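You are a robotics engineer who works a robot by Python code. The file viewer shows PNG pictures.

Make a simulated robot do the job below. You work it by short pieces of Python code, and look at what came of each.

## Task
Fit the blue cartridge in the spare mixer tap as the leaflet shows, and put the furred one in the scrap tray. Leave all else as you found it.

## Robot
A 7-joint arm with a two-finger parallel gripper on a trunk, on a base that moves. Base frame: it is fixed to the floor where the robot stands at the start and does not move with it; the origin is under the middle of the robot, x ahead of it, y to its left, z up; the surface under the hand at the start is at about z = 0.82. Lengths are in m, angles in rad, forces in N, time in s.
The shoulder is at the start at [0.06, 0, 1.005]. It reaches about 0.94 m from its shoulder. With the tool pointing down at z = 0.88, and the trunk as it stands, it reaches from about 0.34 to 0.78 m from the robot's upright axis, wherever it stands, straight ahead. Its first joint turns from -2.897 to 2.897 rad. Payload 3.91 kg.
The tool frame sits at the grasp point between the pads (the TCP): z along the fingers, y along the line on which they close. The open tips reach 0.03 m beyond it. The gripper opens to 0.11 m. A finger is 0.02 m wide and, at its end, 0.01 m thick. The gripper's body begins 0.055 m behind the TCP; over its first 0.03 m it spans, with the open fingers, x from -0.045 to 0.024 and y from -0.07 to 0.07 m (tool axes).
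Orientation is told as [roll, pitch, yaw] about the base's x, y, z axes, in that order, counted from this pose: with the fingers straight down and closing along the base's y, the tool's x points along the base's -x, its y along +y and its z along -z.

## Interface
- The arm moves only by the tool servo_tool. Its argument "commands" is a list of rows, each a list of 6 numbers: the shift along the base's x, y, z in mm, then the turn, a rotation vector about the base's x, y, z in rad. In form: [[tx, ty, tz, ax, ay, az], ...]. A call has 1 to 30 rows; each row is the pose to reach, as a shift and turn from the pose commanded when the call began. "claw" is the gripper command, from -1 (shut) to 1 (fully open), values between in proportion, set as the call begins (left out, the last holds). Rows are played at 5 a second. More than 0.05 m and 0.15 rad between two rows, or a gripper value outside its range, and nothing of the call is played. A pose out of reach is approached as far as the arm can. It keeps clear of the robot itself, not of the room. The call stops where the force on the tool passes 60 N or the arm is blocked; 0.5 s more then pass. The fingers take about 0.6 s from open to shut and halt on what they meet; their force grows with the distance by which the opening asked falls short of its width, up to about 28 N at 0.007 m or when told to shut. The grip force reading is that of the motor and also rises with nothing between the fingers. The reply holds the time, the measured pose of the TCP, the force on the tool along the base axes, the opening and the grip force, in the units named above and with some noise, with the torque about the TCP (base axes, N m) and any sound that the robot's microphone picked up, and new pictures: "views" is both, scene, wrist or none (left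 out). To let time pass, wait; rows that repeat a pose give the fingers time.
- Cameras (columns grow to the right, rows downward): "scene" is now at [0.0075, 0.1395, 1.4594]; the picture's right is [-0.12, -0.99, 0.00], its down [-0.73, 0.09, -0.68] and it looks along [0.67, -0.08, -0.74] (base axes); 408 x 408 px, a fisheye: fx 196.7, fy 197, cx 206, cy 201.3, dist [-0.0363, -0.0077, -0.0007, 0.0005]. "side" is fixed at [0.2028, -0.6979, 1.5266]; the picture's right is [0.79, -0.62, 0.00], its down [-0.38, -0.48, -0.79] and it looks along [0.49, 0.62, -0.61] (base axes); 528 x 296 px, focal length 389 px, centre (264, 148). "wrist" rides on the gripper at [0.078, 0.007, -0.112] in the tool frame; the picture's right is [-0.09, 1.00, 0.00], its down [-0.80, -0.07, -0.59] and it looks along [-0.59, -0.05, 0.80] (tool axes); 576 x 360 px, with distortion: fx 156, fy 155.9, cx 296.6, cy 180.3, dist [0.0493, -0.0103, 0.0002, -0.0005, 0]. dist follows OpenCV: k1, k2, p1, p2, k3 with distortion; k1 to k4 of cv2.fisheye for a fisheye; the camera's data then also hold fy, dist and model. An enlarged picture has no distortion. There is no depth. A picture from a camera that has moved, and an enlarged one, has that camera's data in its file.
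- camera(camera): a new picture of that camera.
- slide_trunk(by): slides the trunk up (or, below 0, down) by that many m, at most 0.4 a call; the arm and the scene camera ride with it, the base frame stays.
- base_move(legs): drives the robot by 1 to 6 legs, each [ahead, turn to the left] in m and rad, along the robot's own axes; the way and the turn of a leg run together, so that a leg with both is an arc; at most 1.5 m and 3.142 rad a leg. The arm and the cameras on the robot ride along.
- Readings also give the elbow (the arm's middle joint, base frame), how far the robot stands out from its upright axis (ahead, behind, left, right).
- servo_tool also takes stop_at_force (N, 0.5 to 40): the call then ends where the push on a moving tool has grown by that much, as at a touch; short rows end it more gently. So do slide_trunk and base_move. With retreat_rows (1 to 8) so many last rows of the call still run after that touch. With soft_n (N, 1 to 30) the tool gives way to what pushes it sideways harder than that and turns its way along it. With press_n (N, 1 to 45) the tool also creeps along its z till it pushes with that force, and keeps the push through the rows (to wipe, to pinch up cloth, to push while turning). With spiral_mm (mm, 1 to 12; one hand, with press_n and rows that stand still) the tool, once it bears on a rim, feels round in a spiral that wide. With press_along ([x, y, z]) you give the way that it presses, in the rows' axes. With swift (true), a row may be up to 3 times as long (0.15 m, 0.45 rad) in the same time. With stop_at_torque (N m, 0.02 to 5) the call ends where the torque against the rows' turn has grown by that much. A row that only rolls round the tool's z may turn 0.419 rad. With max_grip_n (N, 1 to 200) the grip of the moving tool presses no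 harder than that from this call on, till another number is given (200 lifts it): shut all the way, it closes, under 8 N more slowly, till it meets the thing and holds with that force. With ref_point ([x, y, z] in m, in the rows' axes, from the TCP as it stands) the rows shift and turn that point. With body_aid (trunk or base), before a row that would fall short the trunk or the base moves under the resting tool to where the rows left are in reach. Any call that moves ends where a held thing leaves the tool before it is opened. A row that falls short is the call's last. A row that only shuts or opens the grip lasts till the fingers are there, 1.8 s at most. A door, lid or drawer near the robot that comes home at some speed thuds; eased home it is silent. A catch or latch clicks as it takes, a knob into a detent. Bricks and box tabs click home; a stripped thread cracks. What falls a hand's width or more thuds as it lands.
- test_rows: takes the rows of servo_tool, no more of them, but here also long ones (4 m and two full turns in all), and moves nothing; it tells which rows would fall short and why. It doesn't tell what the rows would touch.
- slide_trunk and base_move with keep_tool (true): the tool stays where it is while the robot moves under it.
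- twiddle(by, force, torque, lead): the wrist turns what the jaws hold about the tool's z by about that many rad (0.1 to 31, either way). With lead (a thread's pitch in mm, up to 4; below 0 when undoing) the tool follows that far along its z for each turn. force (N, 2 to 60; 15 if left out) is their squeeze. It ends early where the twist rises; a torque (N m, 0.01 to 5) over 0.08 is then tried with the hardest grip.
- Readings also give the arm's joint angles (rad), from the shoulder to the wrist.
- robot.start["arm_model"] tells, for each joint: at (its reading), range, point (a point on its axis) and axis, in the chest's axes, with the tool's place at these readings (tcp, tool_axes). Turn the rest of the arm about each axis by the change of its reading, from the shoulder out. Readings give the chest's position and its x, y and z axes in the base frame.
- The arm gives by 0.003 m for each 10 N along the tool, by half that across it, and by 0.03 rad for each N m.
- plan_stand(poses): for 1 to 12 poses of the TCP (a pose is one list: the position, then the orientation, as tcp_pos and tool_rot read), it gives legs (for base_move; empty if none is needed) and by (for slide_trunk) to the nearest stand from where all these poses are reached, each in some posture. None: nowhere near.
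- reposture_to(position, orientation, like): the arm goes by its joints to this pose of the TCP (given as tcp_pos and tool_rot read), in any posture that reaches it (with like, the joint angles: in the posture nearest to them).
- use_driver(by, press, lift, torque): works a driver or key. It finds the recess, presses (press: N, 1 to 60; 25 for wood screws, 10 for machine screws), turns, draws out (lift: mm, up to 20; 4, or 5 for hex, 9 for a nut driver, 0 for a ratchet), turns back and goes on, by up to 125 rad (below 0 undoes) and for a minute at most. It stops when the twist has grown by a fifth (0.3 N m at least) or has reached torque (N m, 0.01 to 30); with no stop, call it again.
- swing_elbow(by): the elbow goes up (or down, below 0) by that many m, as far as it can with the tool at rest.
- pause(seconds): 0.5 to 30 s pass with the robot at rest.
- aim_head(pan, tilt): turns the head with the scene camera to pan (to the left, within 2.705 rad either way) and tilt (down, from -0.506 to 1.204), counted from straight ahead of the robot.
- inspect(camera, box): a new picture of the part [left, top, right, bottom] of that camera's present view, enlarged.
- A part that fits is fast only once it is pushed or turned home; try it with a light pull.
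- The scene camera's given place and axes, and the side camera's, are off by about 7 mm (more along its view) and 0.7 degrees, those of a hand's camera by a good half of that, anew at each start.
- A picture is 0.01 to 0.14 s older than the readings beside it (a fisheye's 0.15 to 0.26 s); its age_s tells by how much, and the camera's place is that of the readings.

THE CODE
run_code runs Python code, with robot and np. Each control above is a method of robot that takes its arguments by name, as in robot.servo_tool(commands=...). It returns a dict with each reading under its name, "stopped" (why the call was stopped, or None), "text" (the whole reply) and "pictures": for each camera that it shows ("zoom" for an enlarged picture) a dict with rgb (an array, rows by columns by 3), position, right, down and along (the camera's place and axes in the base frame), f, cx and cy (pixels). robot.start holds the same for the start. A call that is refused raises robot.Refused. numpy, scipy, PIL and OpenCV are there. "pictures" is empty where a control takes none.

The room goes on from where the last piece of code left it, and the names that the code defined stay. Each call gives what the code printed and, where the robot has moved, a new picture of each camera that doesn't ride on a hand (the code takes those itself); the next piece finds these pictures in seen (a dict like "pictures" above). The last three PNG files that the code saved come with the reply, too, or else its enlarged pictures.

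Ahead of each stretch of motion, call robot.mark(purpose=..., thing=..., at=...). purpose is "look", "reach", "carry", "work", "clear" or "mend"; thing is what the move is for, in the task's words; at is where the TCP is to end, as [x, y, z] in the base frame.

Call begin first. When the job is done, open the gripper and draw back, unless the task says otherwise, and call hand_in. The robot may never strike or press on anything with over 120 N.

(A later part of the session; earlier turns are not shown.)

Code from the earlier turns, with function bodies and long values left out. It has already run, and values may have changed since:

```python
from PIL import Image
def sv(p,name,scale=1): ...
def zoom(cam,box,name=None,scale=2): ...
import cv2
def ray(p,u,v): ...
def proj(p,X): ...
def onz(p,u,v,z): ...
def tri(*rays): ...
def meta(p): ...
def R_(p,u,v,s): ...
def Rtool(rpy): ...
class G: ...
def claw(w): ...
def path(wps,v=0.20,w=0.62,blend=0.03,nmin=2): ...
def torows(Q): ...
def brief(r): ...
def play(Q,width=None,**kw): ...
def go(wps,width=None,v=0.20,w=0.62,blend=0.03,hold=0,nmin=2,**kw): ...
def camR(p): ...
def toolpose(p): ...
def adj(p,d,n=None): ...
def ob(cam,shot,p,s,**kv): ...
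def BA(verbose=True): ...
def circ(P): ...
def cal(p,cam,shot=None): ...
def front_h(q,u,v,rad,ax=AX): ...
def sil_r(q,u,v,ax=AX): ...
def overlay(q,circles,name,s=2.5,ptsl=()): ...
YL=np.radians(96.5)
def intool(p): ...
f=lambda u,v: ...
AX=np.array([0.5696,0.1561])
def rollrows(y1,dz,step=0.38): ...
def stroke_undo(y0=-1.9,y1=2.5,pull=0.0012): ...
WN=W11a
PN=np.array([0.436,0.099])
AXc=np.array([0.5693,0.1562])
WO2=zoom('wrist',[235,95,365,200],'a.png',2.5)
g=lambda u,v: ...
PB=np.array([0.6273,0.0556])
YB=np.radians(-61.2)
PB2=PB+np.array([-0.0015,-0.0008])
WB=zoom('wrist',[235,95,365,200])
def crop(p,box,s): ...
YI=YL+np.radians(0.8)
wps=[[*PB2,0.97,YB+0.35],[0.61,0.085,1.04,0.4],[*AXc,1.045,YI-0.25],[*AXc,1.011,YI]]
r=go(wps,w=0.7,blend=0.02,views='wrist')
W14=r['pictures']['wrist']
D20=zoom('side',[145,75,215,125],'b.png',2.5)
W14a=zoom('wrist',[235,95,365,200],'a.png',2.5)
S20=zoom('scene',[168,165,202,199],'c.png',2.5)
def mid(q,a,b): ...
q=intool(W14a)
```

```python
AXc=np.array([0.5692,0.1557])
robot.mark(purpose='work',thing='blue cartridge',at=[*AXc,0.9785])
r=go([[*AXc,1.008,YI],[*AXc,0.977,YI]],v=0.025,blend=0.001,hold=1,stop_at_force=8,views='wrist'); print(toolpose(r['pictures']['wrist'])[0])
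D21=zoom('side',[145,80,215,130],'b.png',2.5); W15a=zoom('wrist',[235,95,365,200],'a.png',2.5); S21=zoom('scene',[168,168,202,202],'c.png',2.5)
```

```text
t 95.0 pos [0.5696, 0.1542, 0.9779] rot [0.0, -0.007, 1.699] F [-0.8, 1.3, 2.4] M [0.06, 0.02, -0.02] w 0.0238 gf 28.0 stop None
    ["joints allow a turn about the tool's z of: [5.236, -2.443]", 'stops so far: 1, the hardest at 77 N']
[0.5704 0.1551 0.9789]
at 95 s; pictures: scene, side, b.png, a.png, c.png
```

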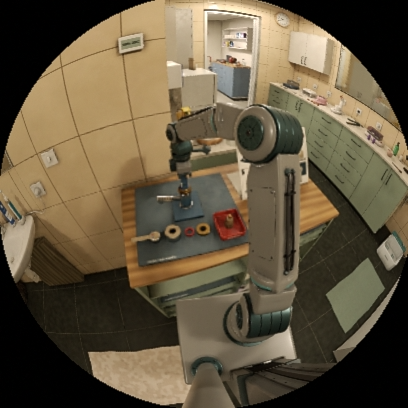

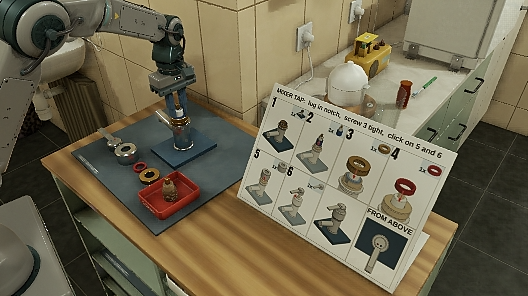

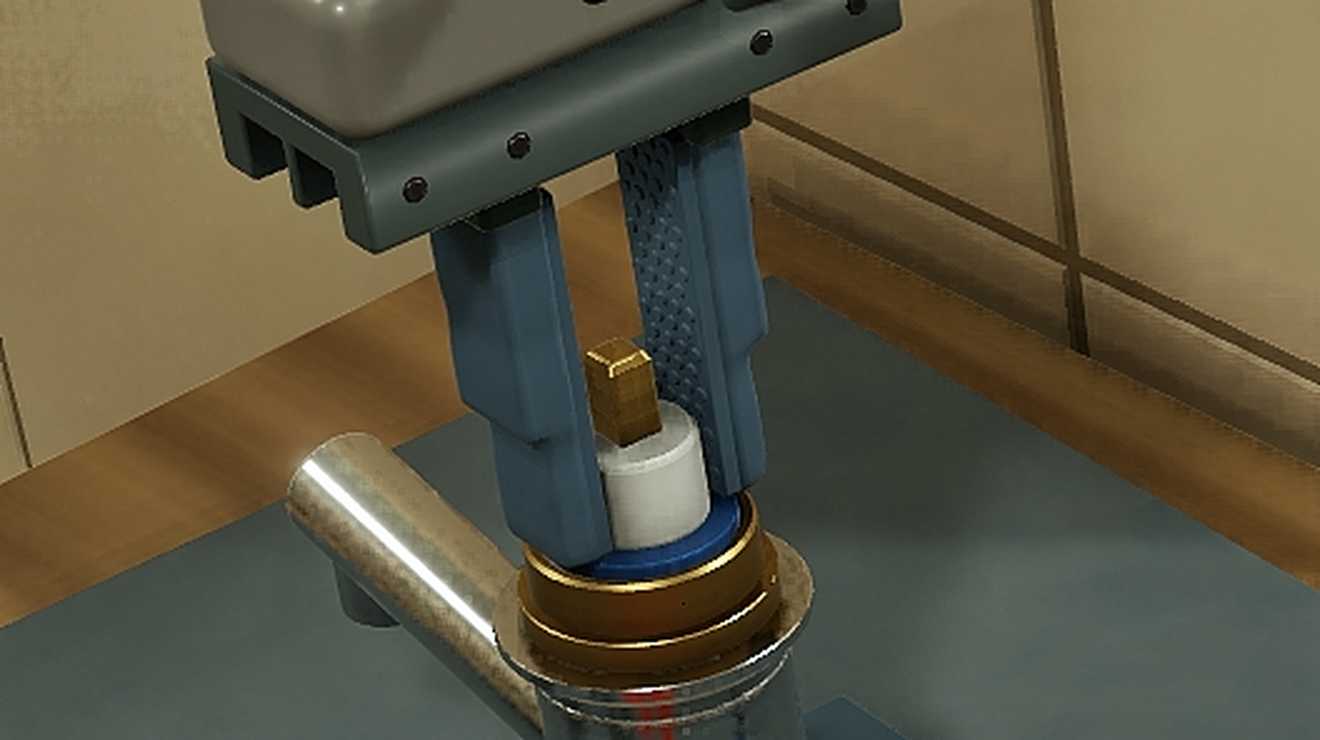

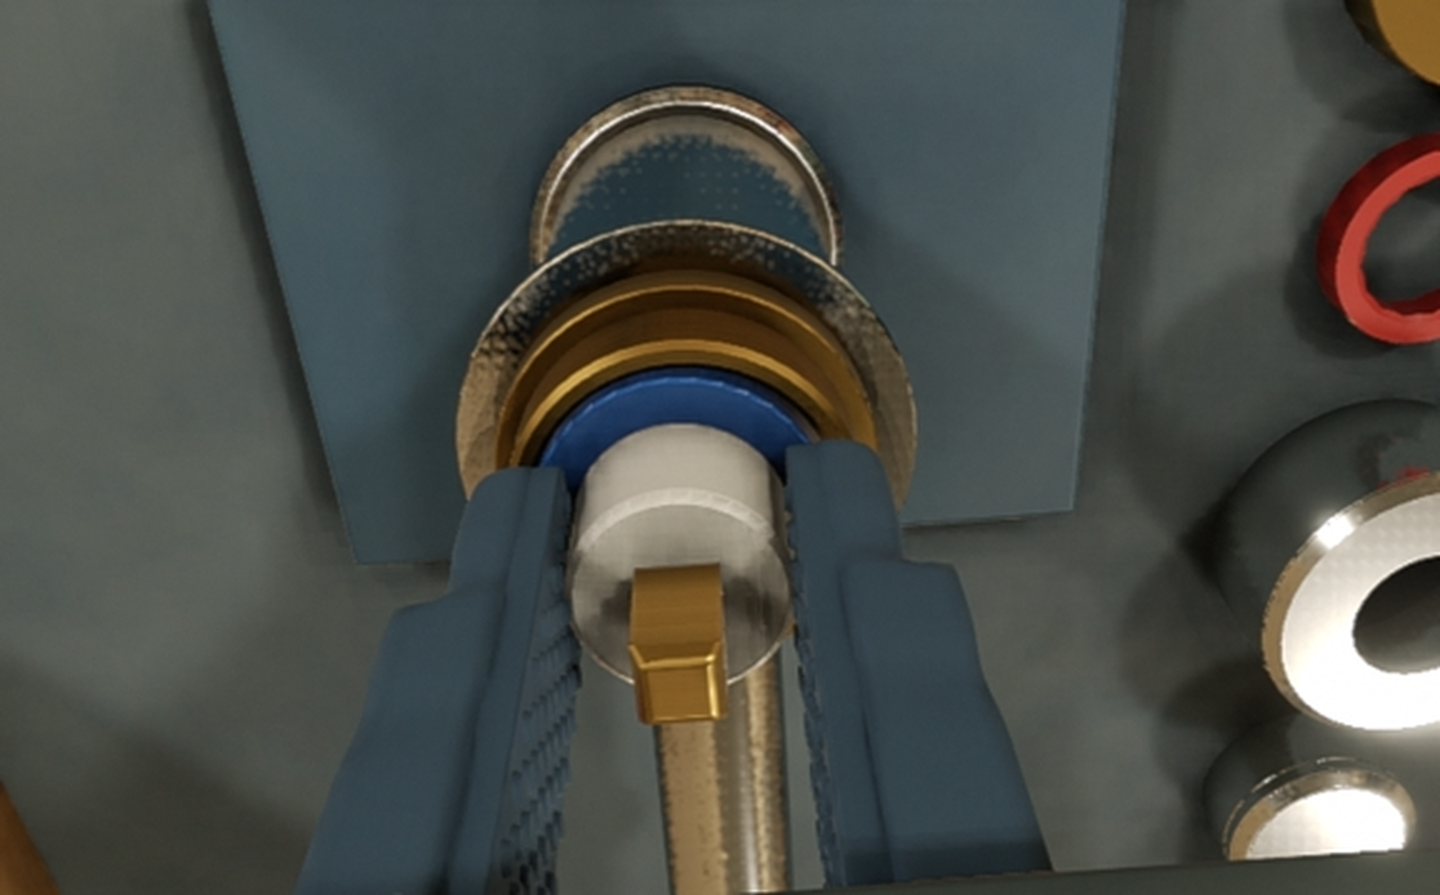

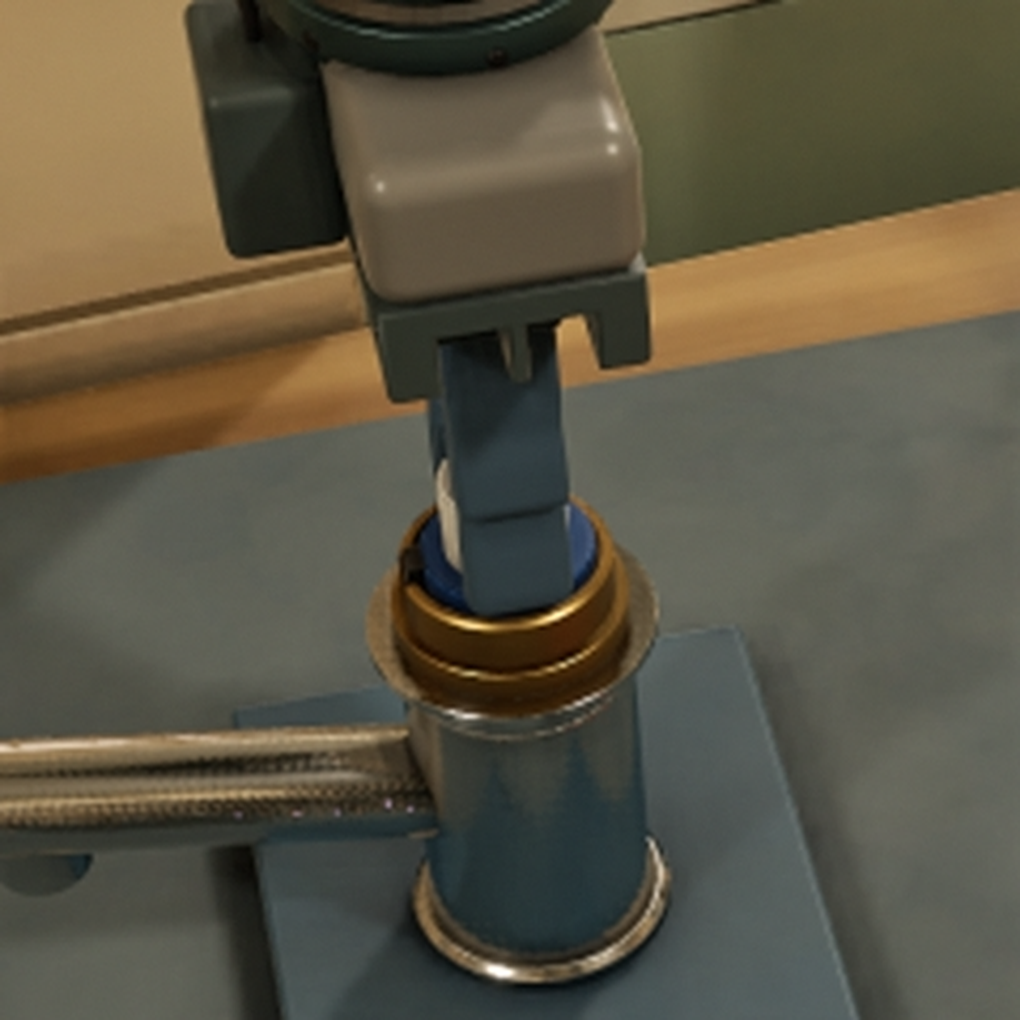

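```python
AXc=np.array([0.5685,0.1562])
r=play([[*AXc,0.9775,YI]])
robot.mark(purpose='clear',thing='blue cartridge',at=[*AXc,0.978])
r=play([[*AXc,0.978,YI]]*2,width=0.066)
assert not r['stopped']
robot.mark(purpose='reach',thing='brass nut of the mixer tap',at=[*PN,0.8605])
r=go([[*AXc,1.05,YI],[0.478,0.115,1.03,YL],[*PN,0.93,YL],[*PN,0.8605,YL]],v=0.18,views='wrist'); print(toolpose(r['pictures']['wrist'])[0])
D22=zoom('side',[145,85,215,135],'b.png',2.5); W16a=zoom('wrist',[235,95,365,200],'a.png',2); S22=zoom('scene',[168,168,202,202],'c.png',2.5)
```

```text
t 95.5 pos [0.5695, 0.1543, 0.9779] rot [0.0, -0.006, 1.699] F [1.5, 0.5, 3.1] M [0.06, -0.07, 0.0] w 0.0238 gf 27.7 stop None
    ["joints allow a turn about the tool's z of: [5.236, -2.443]", 'stops so far: 1, the hardest at 77 N']
t 96.5 pos [0.5692, 0.1541, 0.9784] rot [-0.002, -0.006, 1.697] F [0.4, 0.8, 0.1] M [0.01, 0.0, 0.06] w 0.0664 gf 0.0 stop None
    ["joints allow a turn about the tool's z of: [5.236, -2.443]", 'stops so far: 1, the hardest at 77 N']
t 99.5 pos [0.4366, 0.0991, 0.8605] rot [0.003, -0.005, 1.688] F [-0.2, -0.1, 0.7] M [-0.04, -0.02, 0.0] w 0.0664 gf 0.0 stop None
    ["joints allow a turn about the tool's z of: [5.411, -2.618]", 'stops so far: 1, the hardest at 77 N']
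[0.4369 0.099  0.8606]
at 100 s; pictures: scene, side, b.png, a.png, c.png
```

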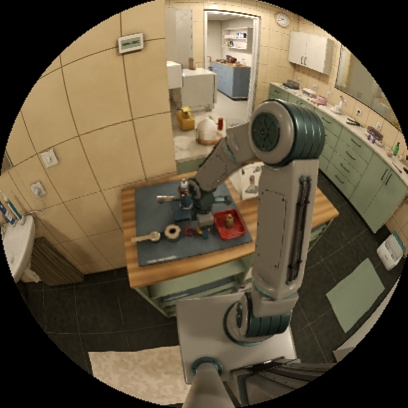

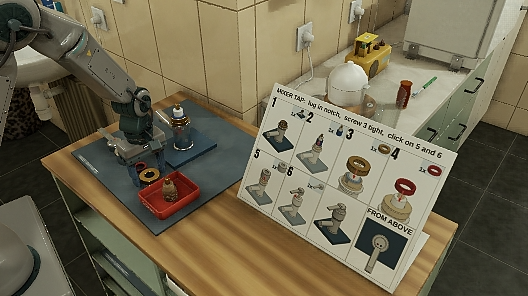

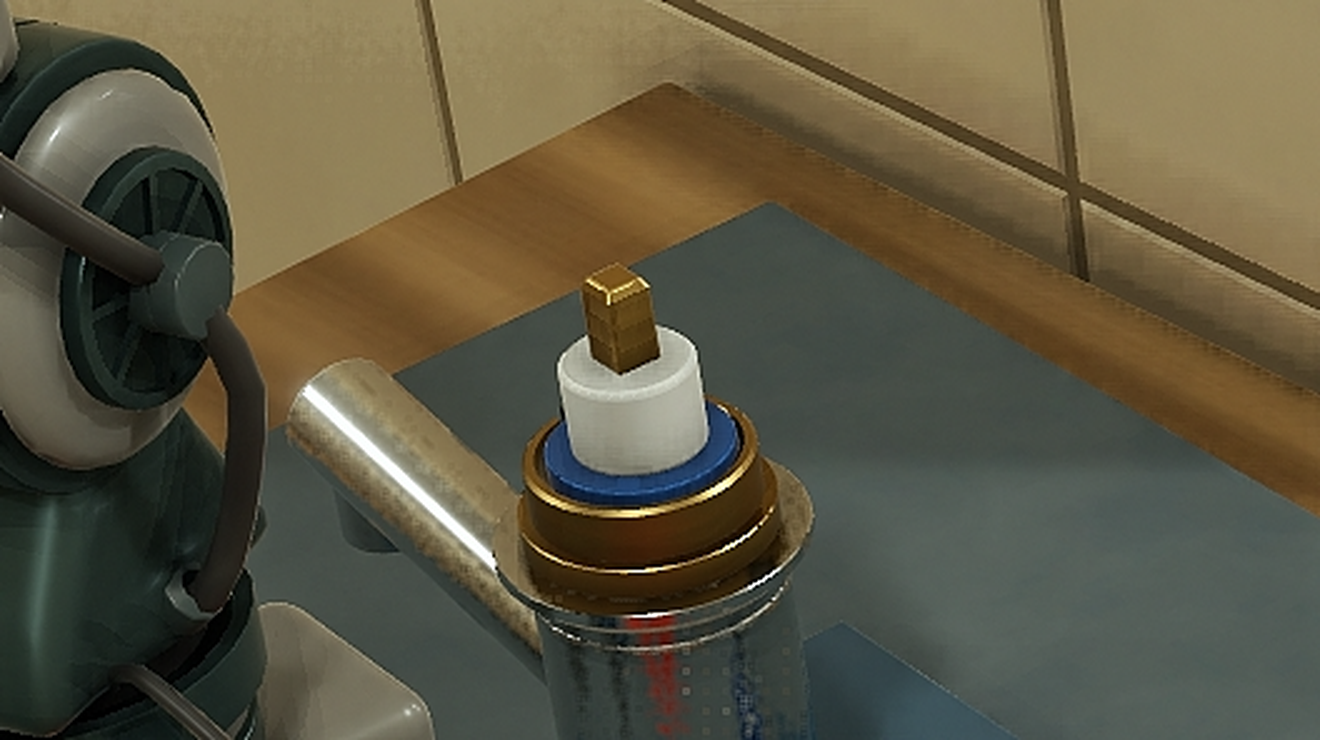

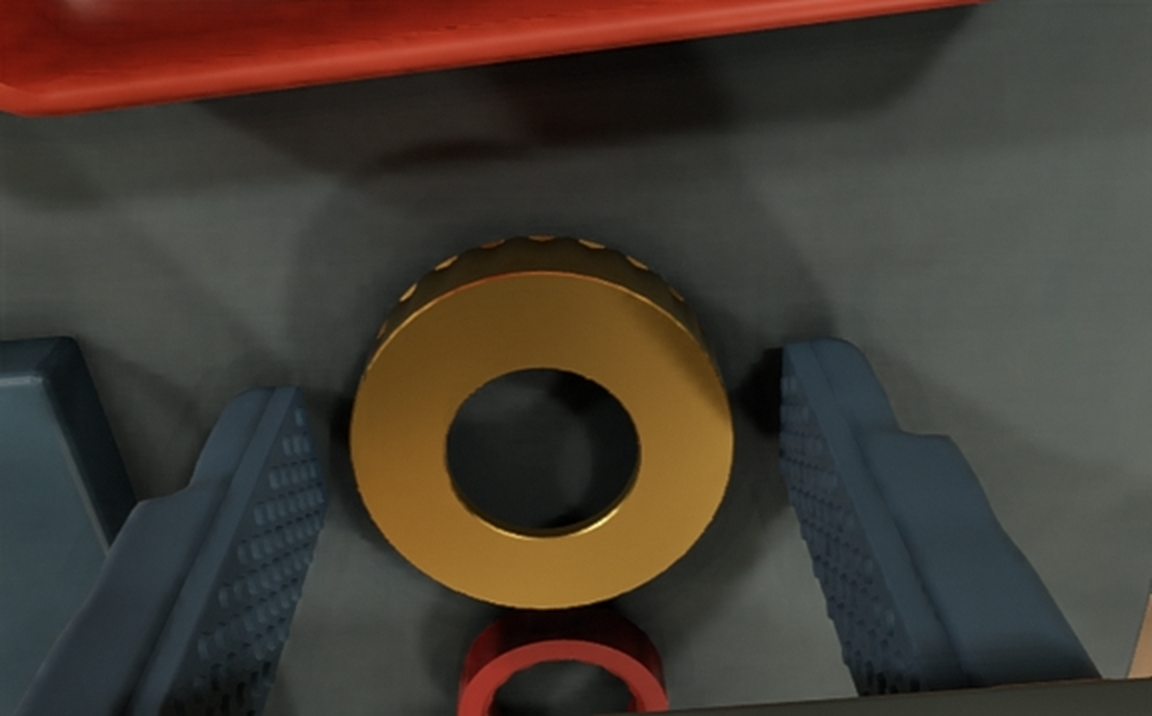

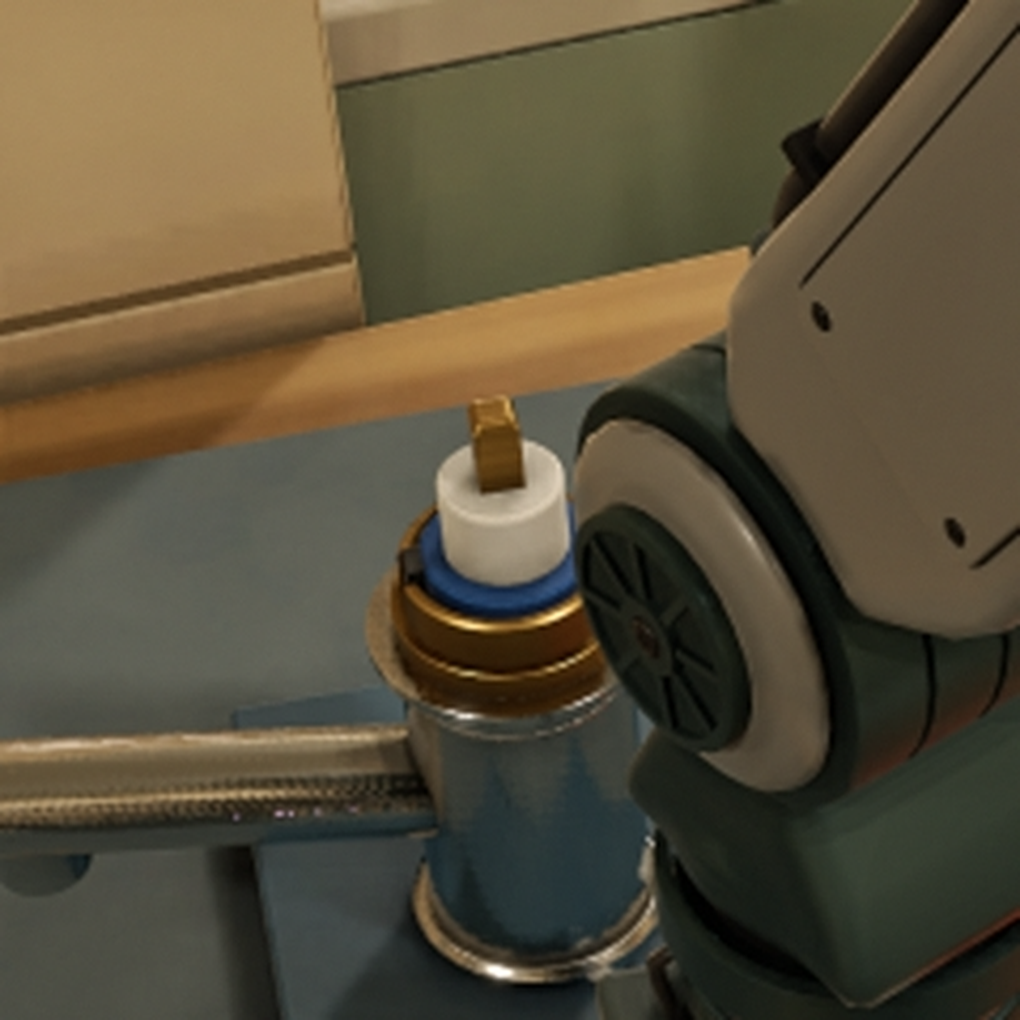

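```python
def toolcam(p):
    """calibrated wrist camera in a tool-fixed frame: x,y as tool axes, z up (TCP at 0)"""
    t,Rt=toolpose(p); q=adj(p,G.D['wrist']); M=np.diag([1,-1,-1.])@Rt.T
    q['position']=M@(q['position']-t)
    for k in('right','down','along'): q[k]=M@q[k]
    return q
def edgefit(p,c,rad,z,ang,search=4,sign=None):
    q=toolcam(p); im=cv2.GaussianBlur(p['rgb'].astype(np.float32),(0,0),0.7); out=[]
    from scipy.ndimage import map_coordinates as mc
    for a in np.radians(ang):
        d=np.array([np.cos(a),np.sin(a),0]); rr=rad+np.linspace(-search,search,81)*0.0005
        uv=proj(q,np.r_[c,z]+rr[:,None]*d); v=np.stack([mc(im[...,k],[uv[:,1]-.5,uv[:,0]-.5],order=1) for k in range(3)],1)
        gr=np.linalg.norm(np.gradient(v,axis=0),axis=1); out.append((np.r_[c,z]+rr[np.argmax(gr)]*d))
    return circ(out)
for nm,p,pp in(('held',WN,[(548,286),(357,450),(736,450),(410,335),(685,330),(548,625),(420,582),(680,577)]),('now',W16a,[(542,271),(351,435),(733,435),(405,320),(680,315),(542,608),(410,562),(680,558)])):
    q=toolcam(p)
    for z in(-.015,-.0165,-.018): print(nm,z,circ([onz(q,*g(u,v),z) for u,v in pp]))
```

```text
held -0.015 (array([ 0.0011, -0.0004]), np.float64(0.02559852692863049), np.float64(0.00035007493908298734))
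held -0.0165 (array([ 0.0002, -0.0003]), np.float64(0.02590769910762374), np.float64(0.00035430305080320397))
held -0.018 (array([-0.0007, -0.0002]), np.float64(0.026216871286616983), np.float64(0.0003585311625234216))
now -0.015 (array([ 0.0035, -0.    ]), np.float64(0.025219249490347737), np.float64(0.00022177558109831897))
now -0.0165 (array([0.0027, 0.0001]), np.float64(0.02552377984252476), np.float64(0.00022445359084012143))
now -0.018 (array([0.0018, 0.0001]), np.float64(0.025828310194701793), np.float64(0.00022713160058192771))
at 100 s; pictures: none, as the robot has not moved
```

```python
PN2=PN+np.array([0.0002,-0.0015])
r=play([[*PN2,0.8605,YL]],width=0.060)
r=play([[*PN2,0.8605,YL]]*2,width=0.0)
assert 0.048<r['gripper_width']<0.054
AXn=np.array([0.5690,0.1559])
robot.mark(purpose='carry',thing='brass nut of the mixer tap',at=[*AXn,0.972])
r=go([[*PN2,0.93,YL],[0.478,0.115,1.035,2.05],[*AXn,1.055,2.45],[*AXn,0.988,2.5]],v=0.18,views='wrist'); print(toolpose(r['pictures']['wrist'])[0])
D23=zoom('side',[145,80,215,130],'b.png',2.5); W17a=zoom('wrist',[235,95,365,200],'a.png',2.5); S23=zoom('scene',[168,168,202,202],'c.png',2.5)
```

```text
t 100.3 pos [0.4367, 0.0976, 0.8611] rot [0.003, -0.005, 1.688] F [-0.7, 0.2, -0.5] M [0.01, -0.01, 0.02] w 0.0605 gf 0.1 stop None
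    ["joints allow a turn about the tool's z of: [5.411, -2.618]", 'stops so far: 1, the hardest at 77 N']
t 101.1 pos [0.4367, 0.0977, 0.8613] rot [0.003, -0.005, 1.688] F [-0.4, -0.7, 0.5] M [0.0, 0.0, -0.01] w 0.051 gf 27.8 stop None
    ['mean force: [-0.24, 0.02, -0.18]', "joints allow a turn about the tool's z of: [5.411, -2.618]", 'stops so far: 1, the hardest at 77 N']
t 104.3 pos [0.5704, 0.1554, 0.9883] rot [-0.003, 0.002, 2.503] F [0.5, 0.0, -1.1] M [0.01, 0.04, 0.0] w 0.051 gf 28.2 stop None
    ["joints allow a turn about the tool's z of: [5.934, -1.571]", 'stops so far: 1, the hardest at 77 N']
[0.5708 0.1542 0.9887]
at 104 s; pictures: scene, side, b.png, a.png, c.png
```

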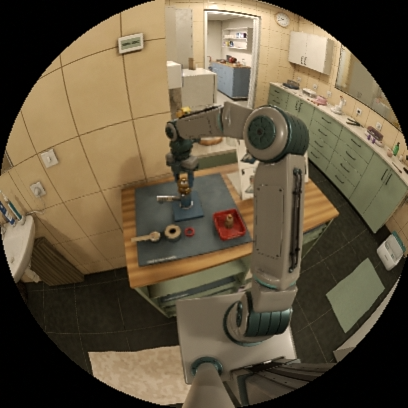

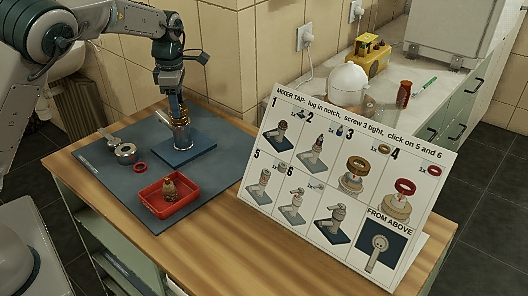

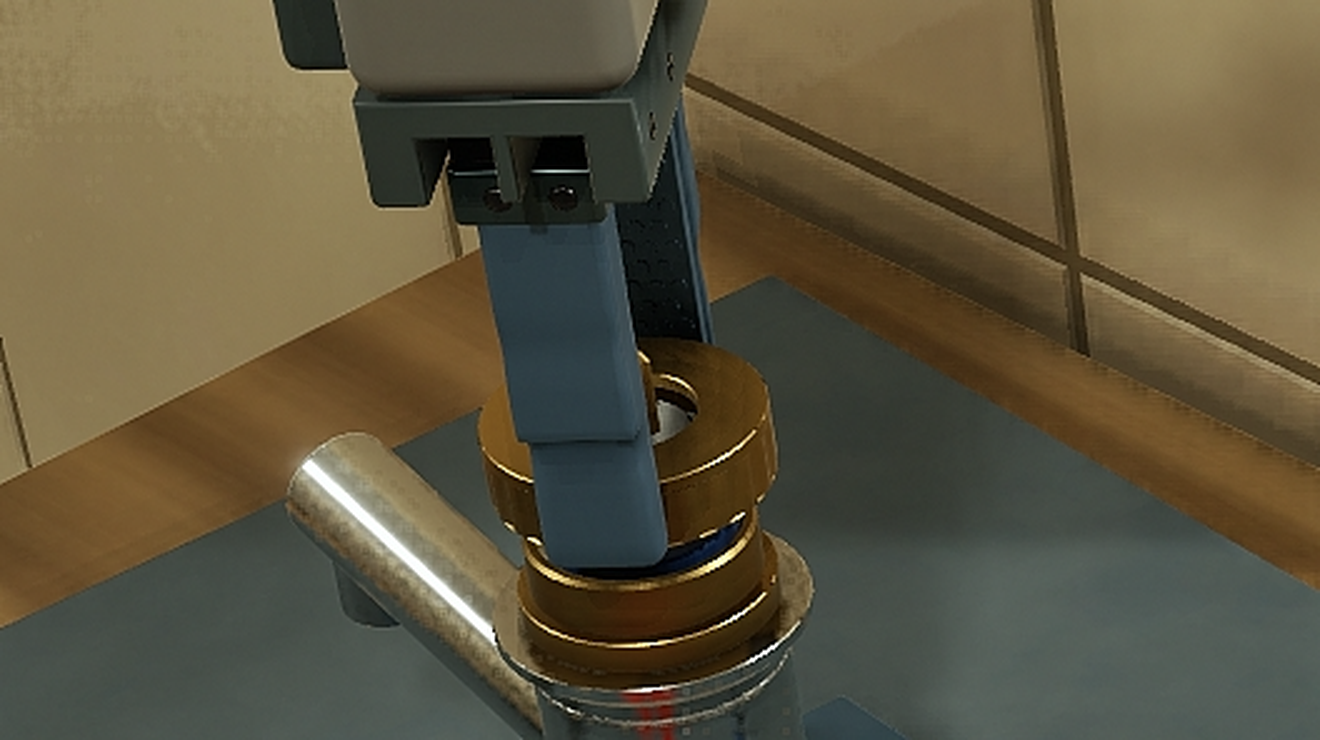

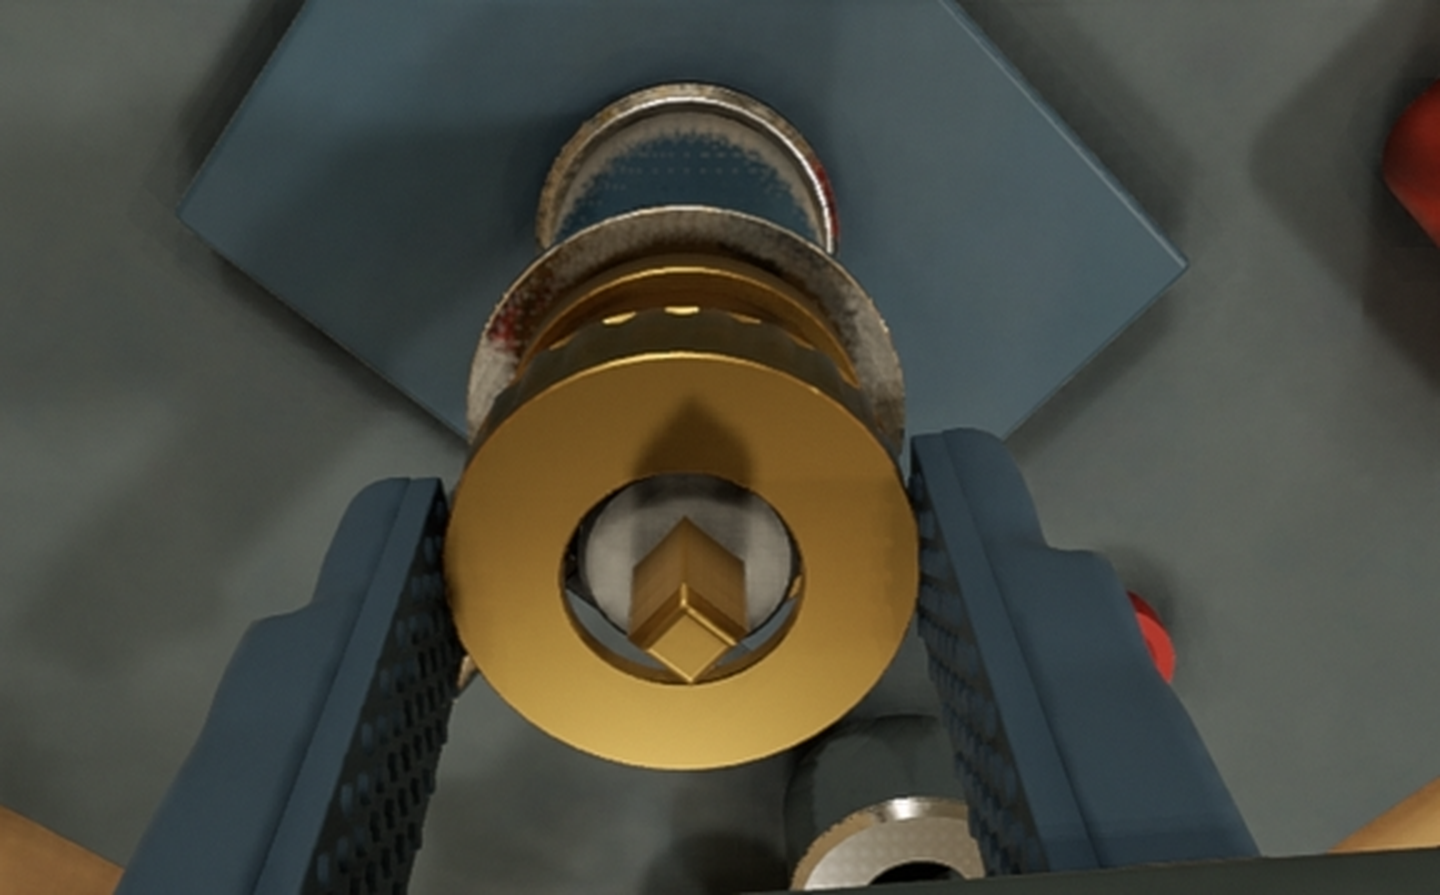

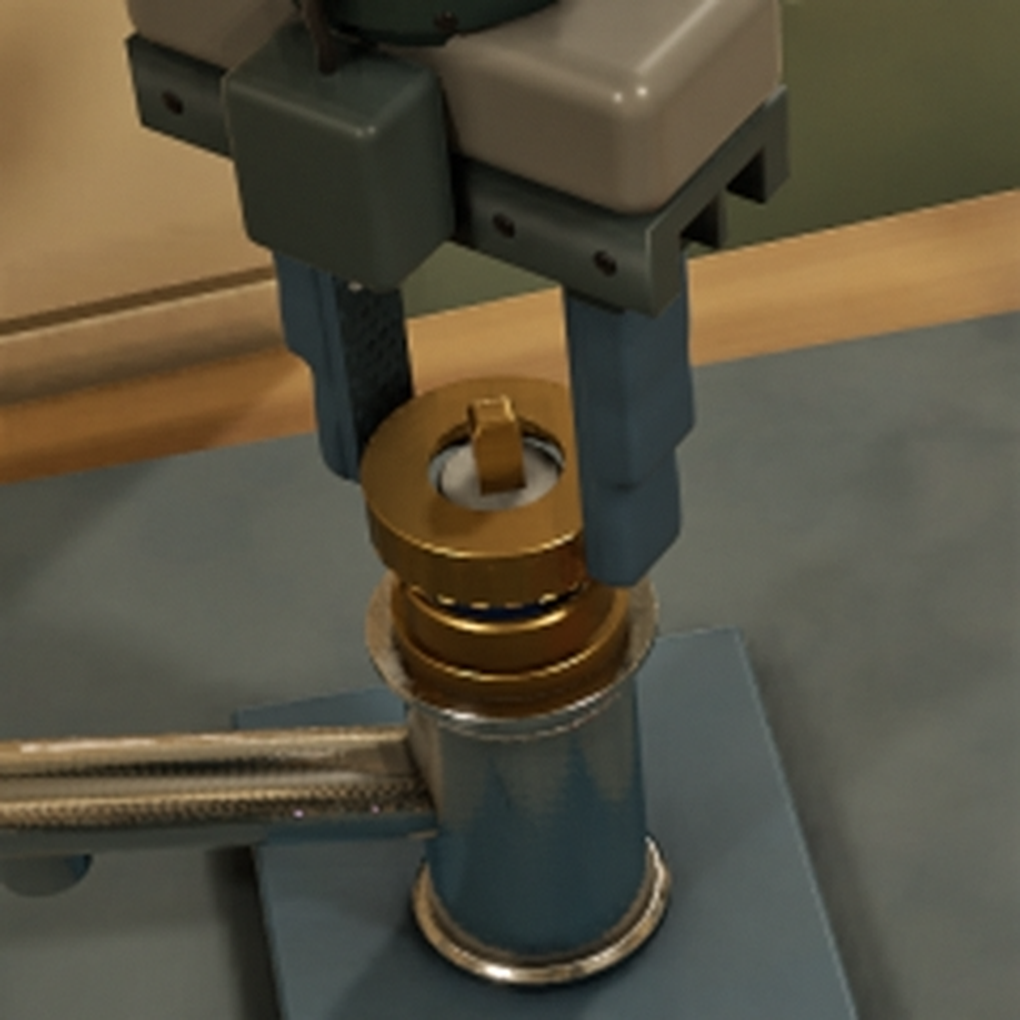

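```python
AXn=np.array([0.5687,0.1558])
r=go([[*AXn,0.986,2.5],[*AXn,0.968,2.5]],v=0.02,blend=0.001,hold=1,stop_at_force=4,views='wrist'); print(toolpose(r['pictures']['wrist'])[0])
D24=zoom('side',[145,85,215,135],'b.png',2.5); W18a=zoom('wrist',[235,95,365,200],'a.png',2)
```

```text
t 106.5 pos [0.5705, 0.1547, 0.973] rot [-0.001, 0.002, 2.501] F [0.3, -0.8, -0.2] M [-0.05, 0.04, 0.02] w 0.051 gf 28.2 stop stopped in row 9: the force on the tool changed by as much as was asked; the commanded pose now lies on the row's line, as far along as the tool got
    ["joints allow a turn about the tool's z of: [5.934, -1.571]", 'stops so far: 1, the hardest at 77 N', "stopped in row 9: the force on the tool changed by as much as was asked; the commanded pose now lies on the row's line, as far along as the tool got"]
[0.571  0.1554 0.974 ]
at 106 s; pictures: scene, side, b.png, a.png
```

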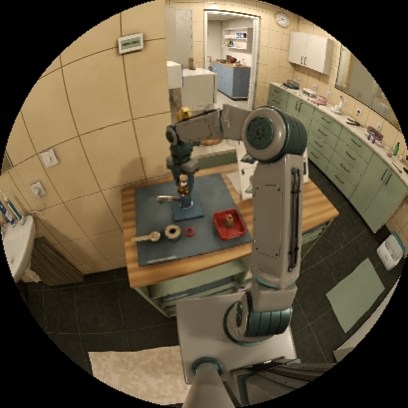

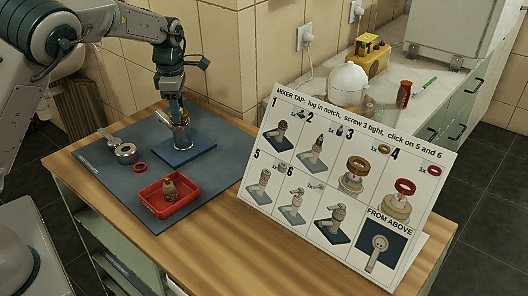

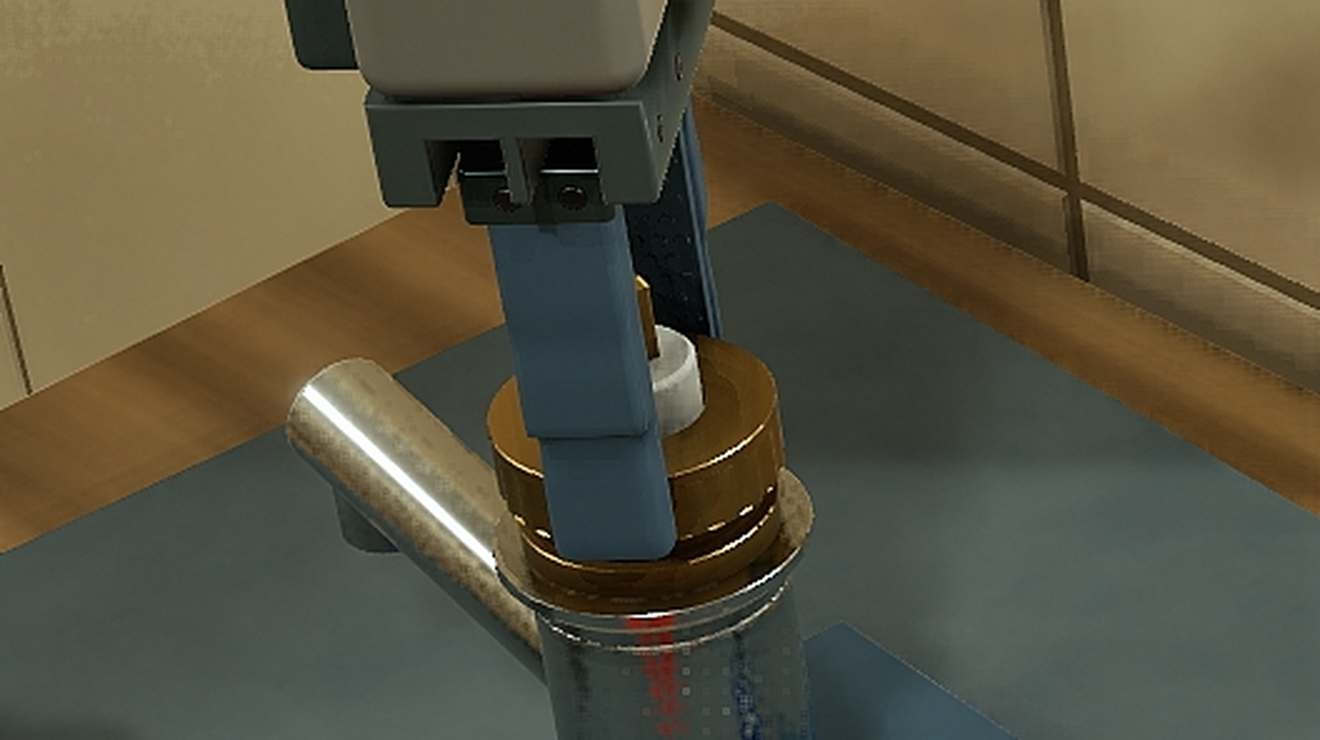

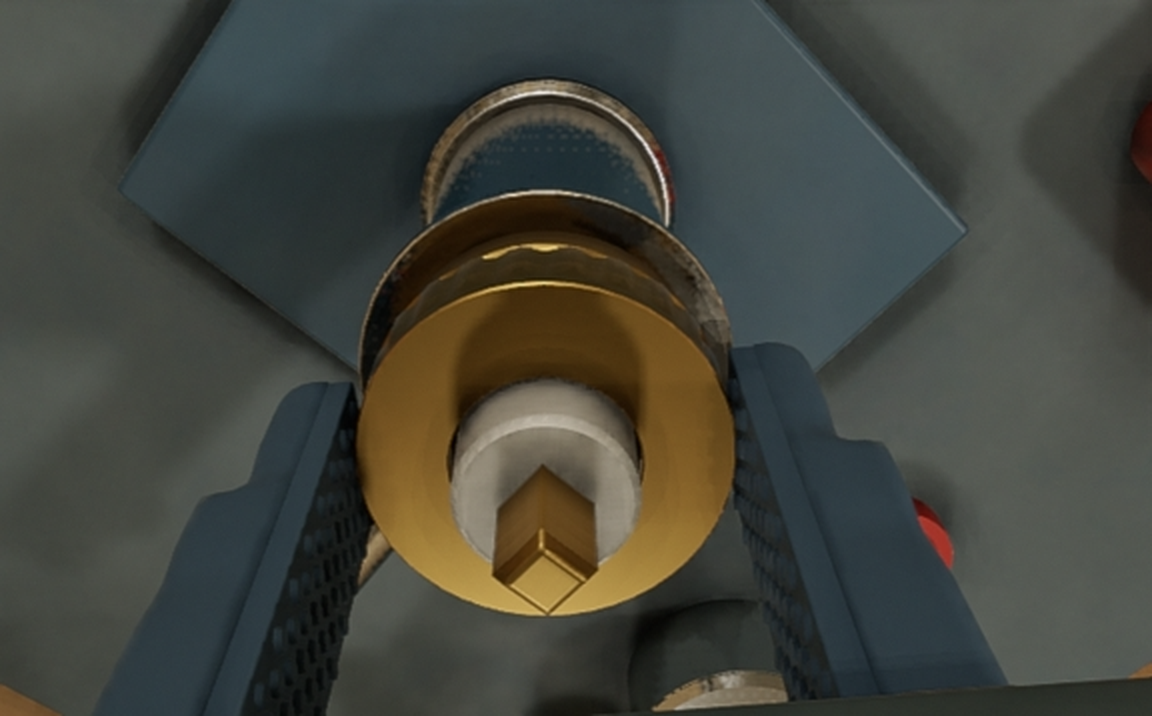

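```python
G.pos=np.array([*AXn,0.973]); G.yaw=2.5; G.zs=0.973; G.turned=0
LEAD=0.002/(2*np.pi)
def screw(y1,push=0.0012,step=0.38,torque=0.35):
    y0=G.yaw; Q=np.array(rollrows(y1,(y1-y0)*LEAD,step)); Q[:,2]-=push; Q=np.vstack([Q,Q[-1:]])
    p0=G.pos.copy()
    r=play(Q,stop_at_torque=torque,views='wrist'); print(r['joint angles'])
    if r['stopped']: print('STOP: G.pos from reading',G.pos,G.yaw)
    G.turned+=y0-G.yaw; print('turned',G.turned)
    return r
robot.mark(purpose='work',thing='brass nut of the mixer tap',at=[*AXn,0.966])
r=screw(-1.9)
D25=zoom('side',[145,85,215,135],'b.png',2.5); W19a=zoom('wrist',[235,95,365,200],'a.png',2)
```

```text
t 109.4 pos [0.5688, 0.1552, 0.973] rot [0.0, 0.003, -1.902] F [0.2, -0.2, 5.1] M [-0.04, 0.05, 0.04] w 0.0503 gf 26.2 stop None
    ["joints allow a turn about the tool's z of: [1.571, -5.934]", 'stops so far: 1, the hardest at 77 N']
[-0.506, 0.504, -0.29, 1.616, 0.162, 1.045, 2.068]
turned 4.4
at 109 s; pictures: scene, side, b.png, a.png
```

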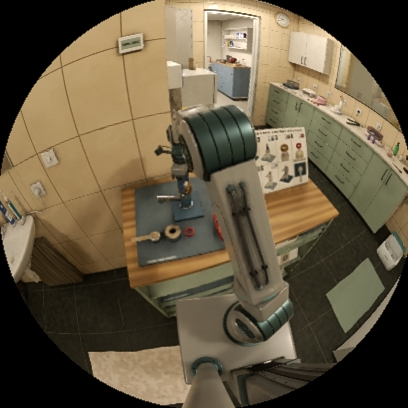

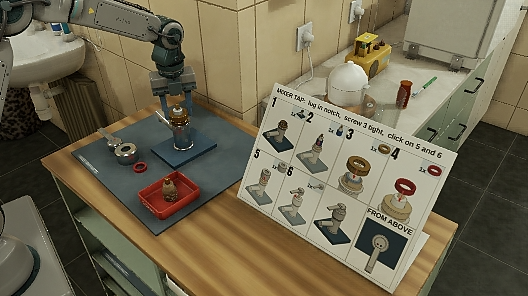

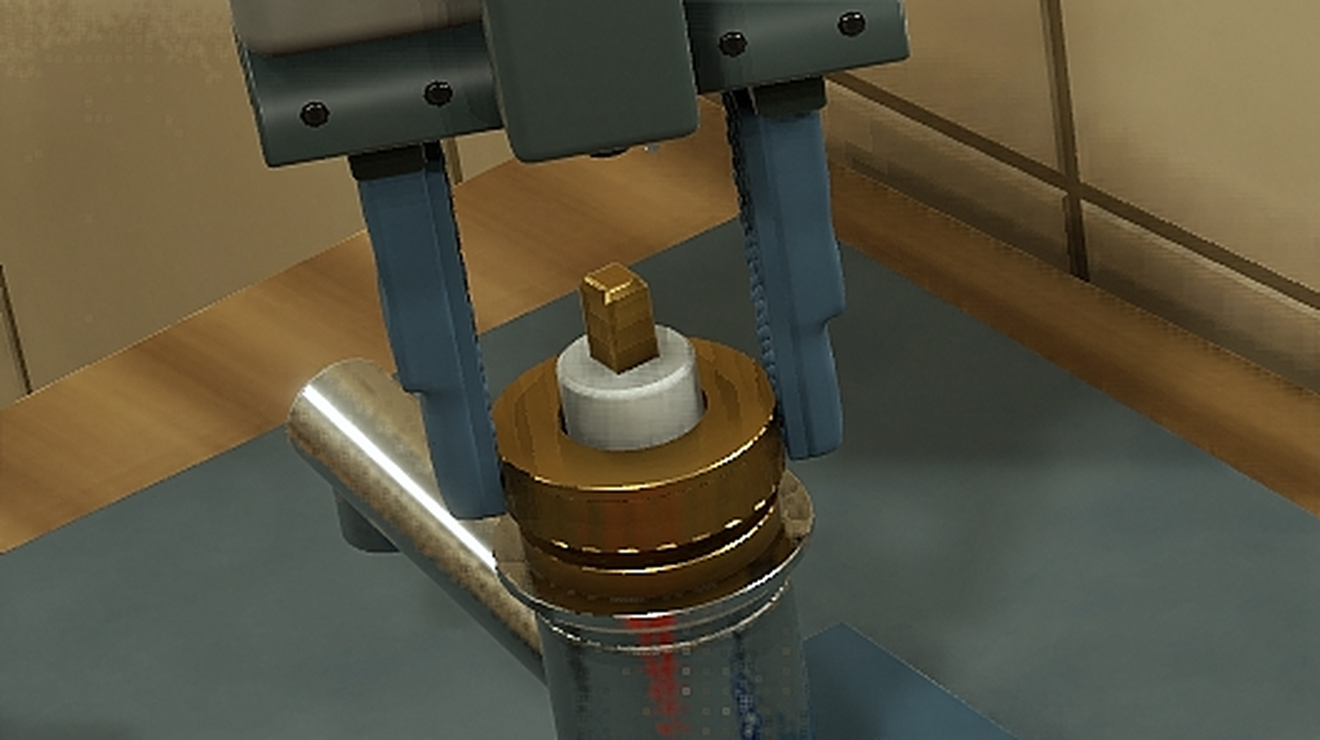

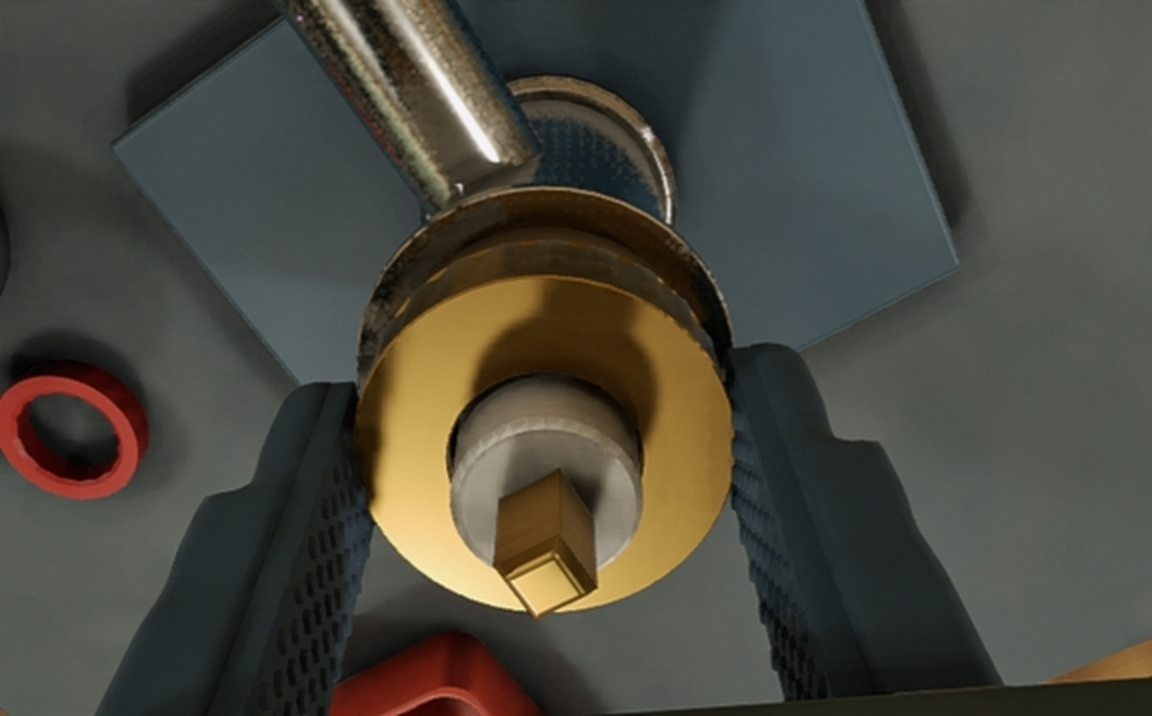

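```python
def regrip(y0,z):
    r=play([[*AXn,z+0.002,G.yaw]],width=0.061); assert not r['stopped']
    r=play(rollrows(y0,-0.002,0.41)); assert not r['stopped']
    r=play([[*AXn,z,G.yaw]]*2,width=0.0); assert not r['stopped']
regrip(2.7,0.9688); r=screw(-2.1,push=0.0006)
if not r['stopped']:
    regrip(2.7,0.9673); r=screw(-2.1,push=0.0006)
D26=zoom('side',[145,85,215,135],'b.png',2.5); W20a=zoom('wrist',[235,95,365,200],'a.png',2)
```

```text
t 110.4 pos [0.5698, 0.1559, 0.9703] rot [0.0, 0.001, -1.903] F [0.5, 0.1, -0.2] M [-0.02, -0.01, -0.02] w 0.0615 gf 0.0 stop None
    ["joints allow a turn about the tool's z of: [1.571, -5.934]", 'stops so far: 1, the hardest at 77 N']
t 113.6 pos [0.5704, 0.1552, 0.9693] rot [0.001, -0.001, 2.703] F [0.0, 0.3, -0.2] M [0.01, -0.01, 0.01] w 0.0615 gf 0.1 stop None
    ["joints allow a turn about the tool's z of: [6.109, -1.396]", 'stops so far: 1, the hardest at 77 N']
t 114.3 pos [0.5704, 0.1548, 0.9692] rot [0.003, -0.001, 2.703] F [-0.8, 0.2, 0.5] M [0.01, -0.01, 0.0] w 0.051 gf 27.9 stop None
    ['mean force: [-0.19, 0.12, 0.41]', "joints allow a turn about the tool's z of: [6.109, -1.396]", 'stops so far: 1, the hardest at 77 N']
t 117.5 pos [0.5695, 0.1544, 0.9676] rot [0.003, 0.001, -2.099] F [-0.3, 2.8, 2.7] M [0.04, -0.02, 0.08] w 0.051 gf 27.9 stop None
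    ["joints allow a turn about the tool's z of: [1.396, -6.109]", 'stops so far: 1, the hardest at 77 N']
[-0.564, 0.518, -0.37, 1.623, 0.209, 1.037, 2.231]
turned 9.200000000000001
t 118.1 pos [0.5686, 0.1531, 0.9692] rot [0.003, 0.003, -2.102] F [-1.3, 0.5, -0.7] M [0.0, -0.01, -0.01] w 0.0611 gf 0.1 stop None
    ["joints allow a turn about the tool's z of: [1.396, -6.109]", 'stops so far: 1, the hardest at 77 N']
t 121.1 pos [0.57, 0.1541, 0.9668] rot [0.005, -0.005, 2.705] F [-1.3, -0.1, -0.2] M [0.02, -0.02, -0.02] w 0.0611 gf 0.0 stop None
    ["joints allow a turn about the tool's z of: [6.109, -1.396]", 'stops so far: 1, the hardest at 77 N']
t 121.9 pos [0.5691, 0.1562, 0.9677] rot [0.002, -0.004, 2.701] F [-0.9, 0.1, 0.9] M [0.02, -0.01, 0.06] w 0.0502 gf 28.1 stop None
    ['mean force: [-0.21, -0.37, 0.18]', "joints allow a turn about the tool's z of: [6.109, -1.396]", 'stops so far: 1, the hardest at 77 N']
t 125.1 pos [0.5691, 0.1556, 0.9666] rot [0.005, -0.002, -2.103] F [0.0, 1.8, 2.8] M [-0.03, -0.03, 0.03] w 0.0502 gf 27.9 stop None
    ["joints allow a turn about the tool's z of: [1.396, -6.109]", 'stops so far: 1, the hardest at 77 N']
[-0.567, 0.522, -0.374, 1.623, 0.206, 1.035, 2.236]
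turned 14.000000000000002
at 125 s; pictures: scene, side, b.png, a.png
```

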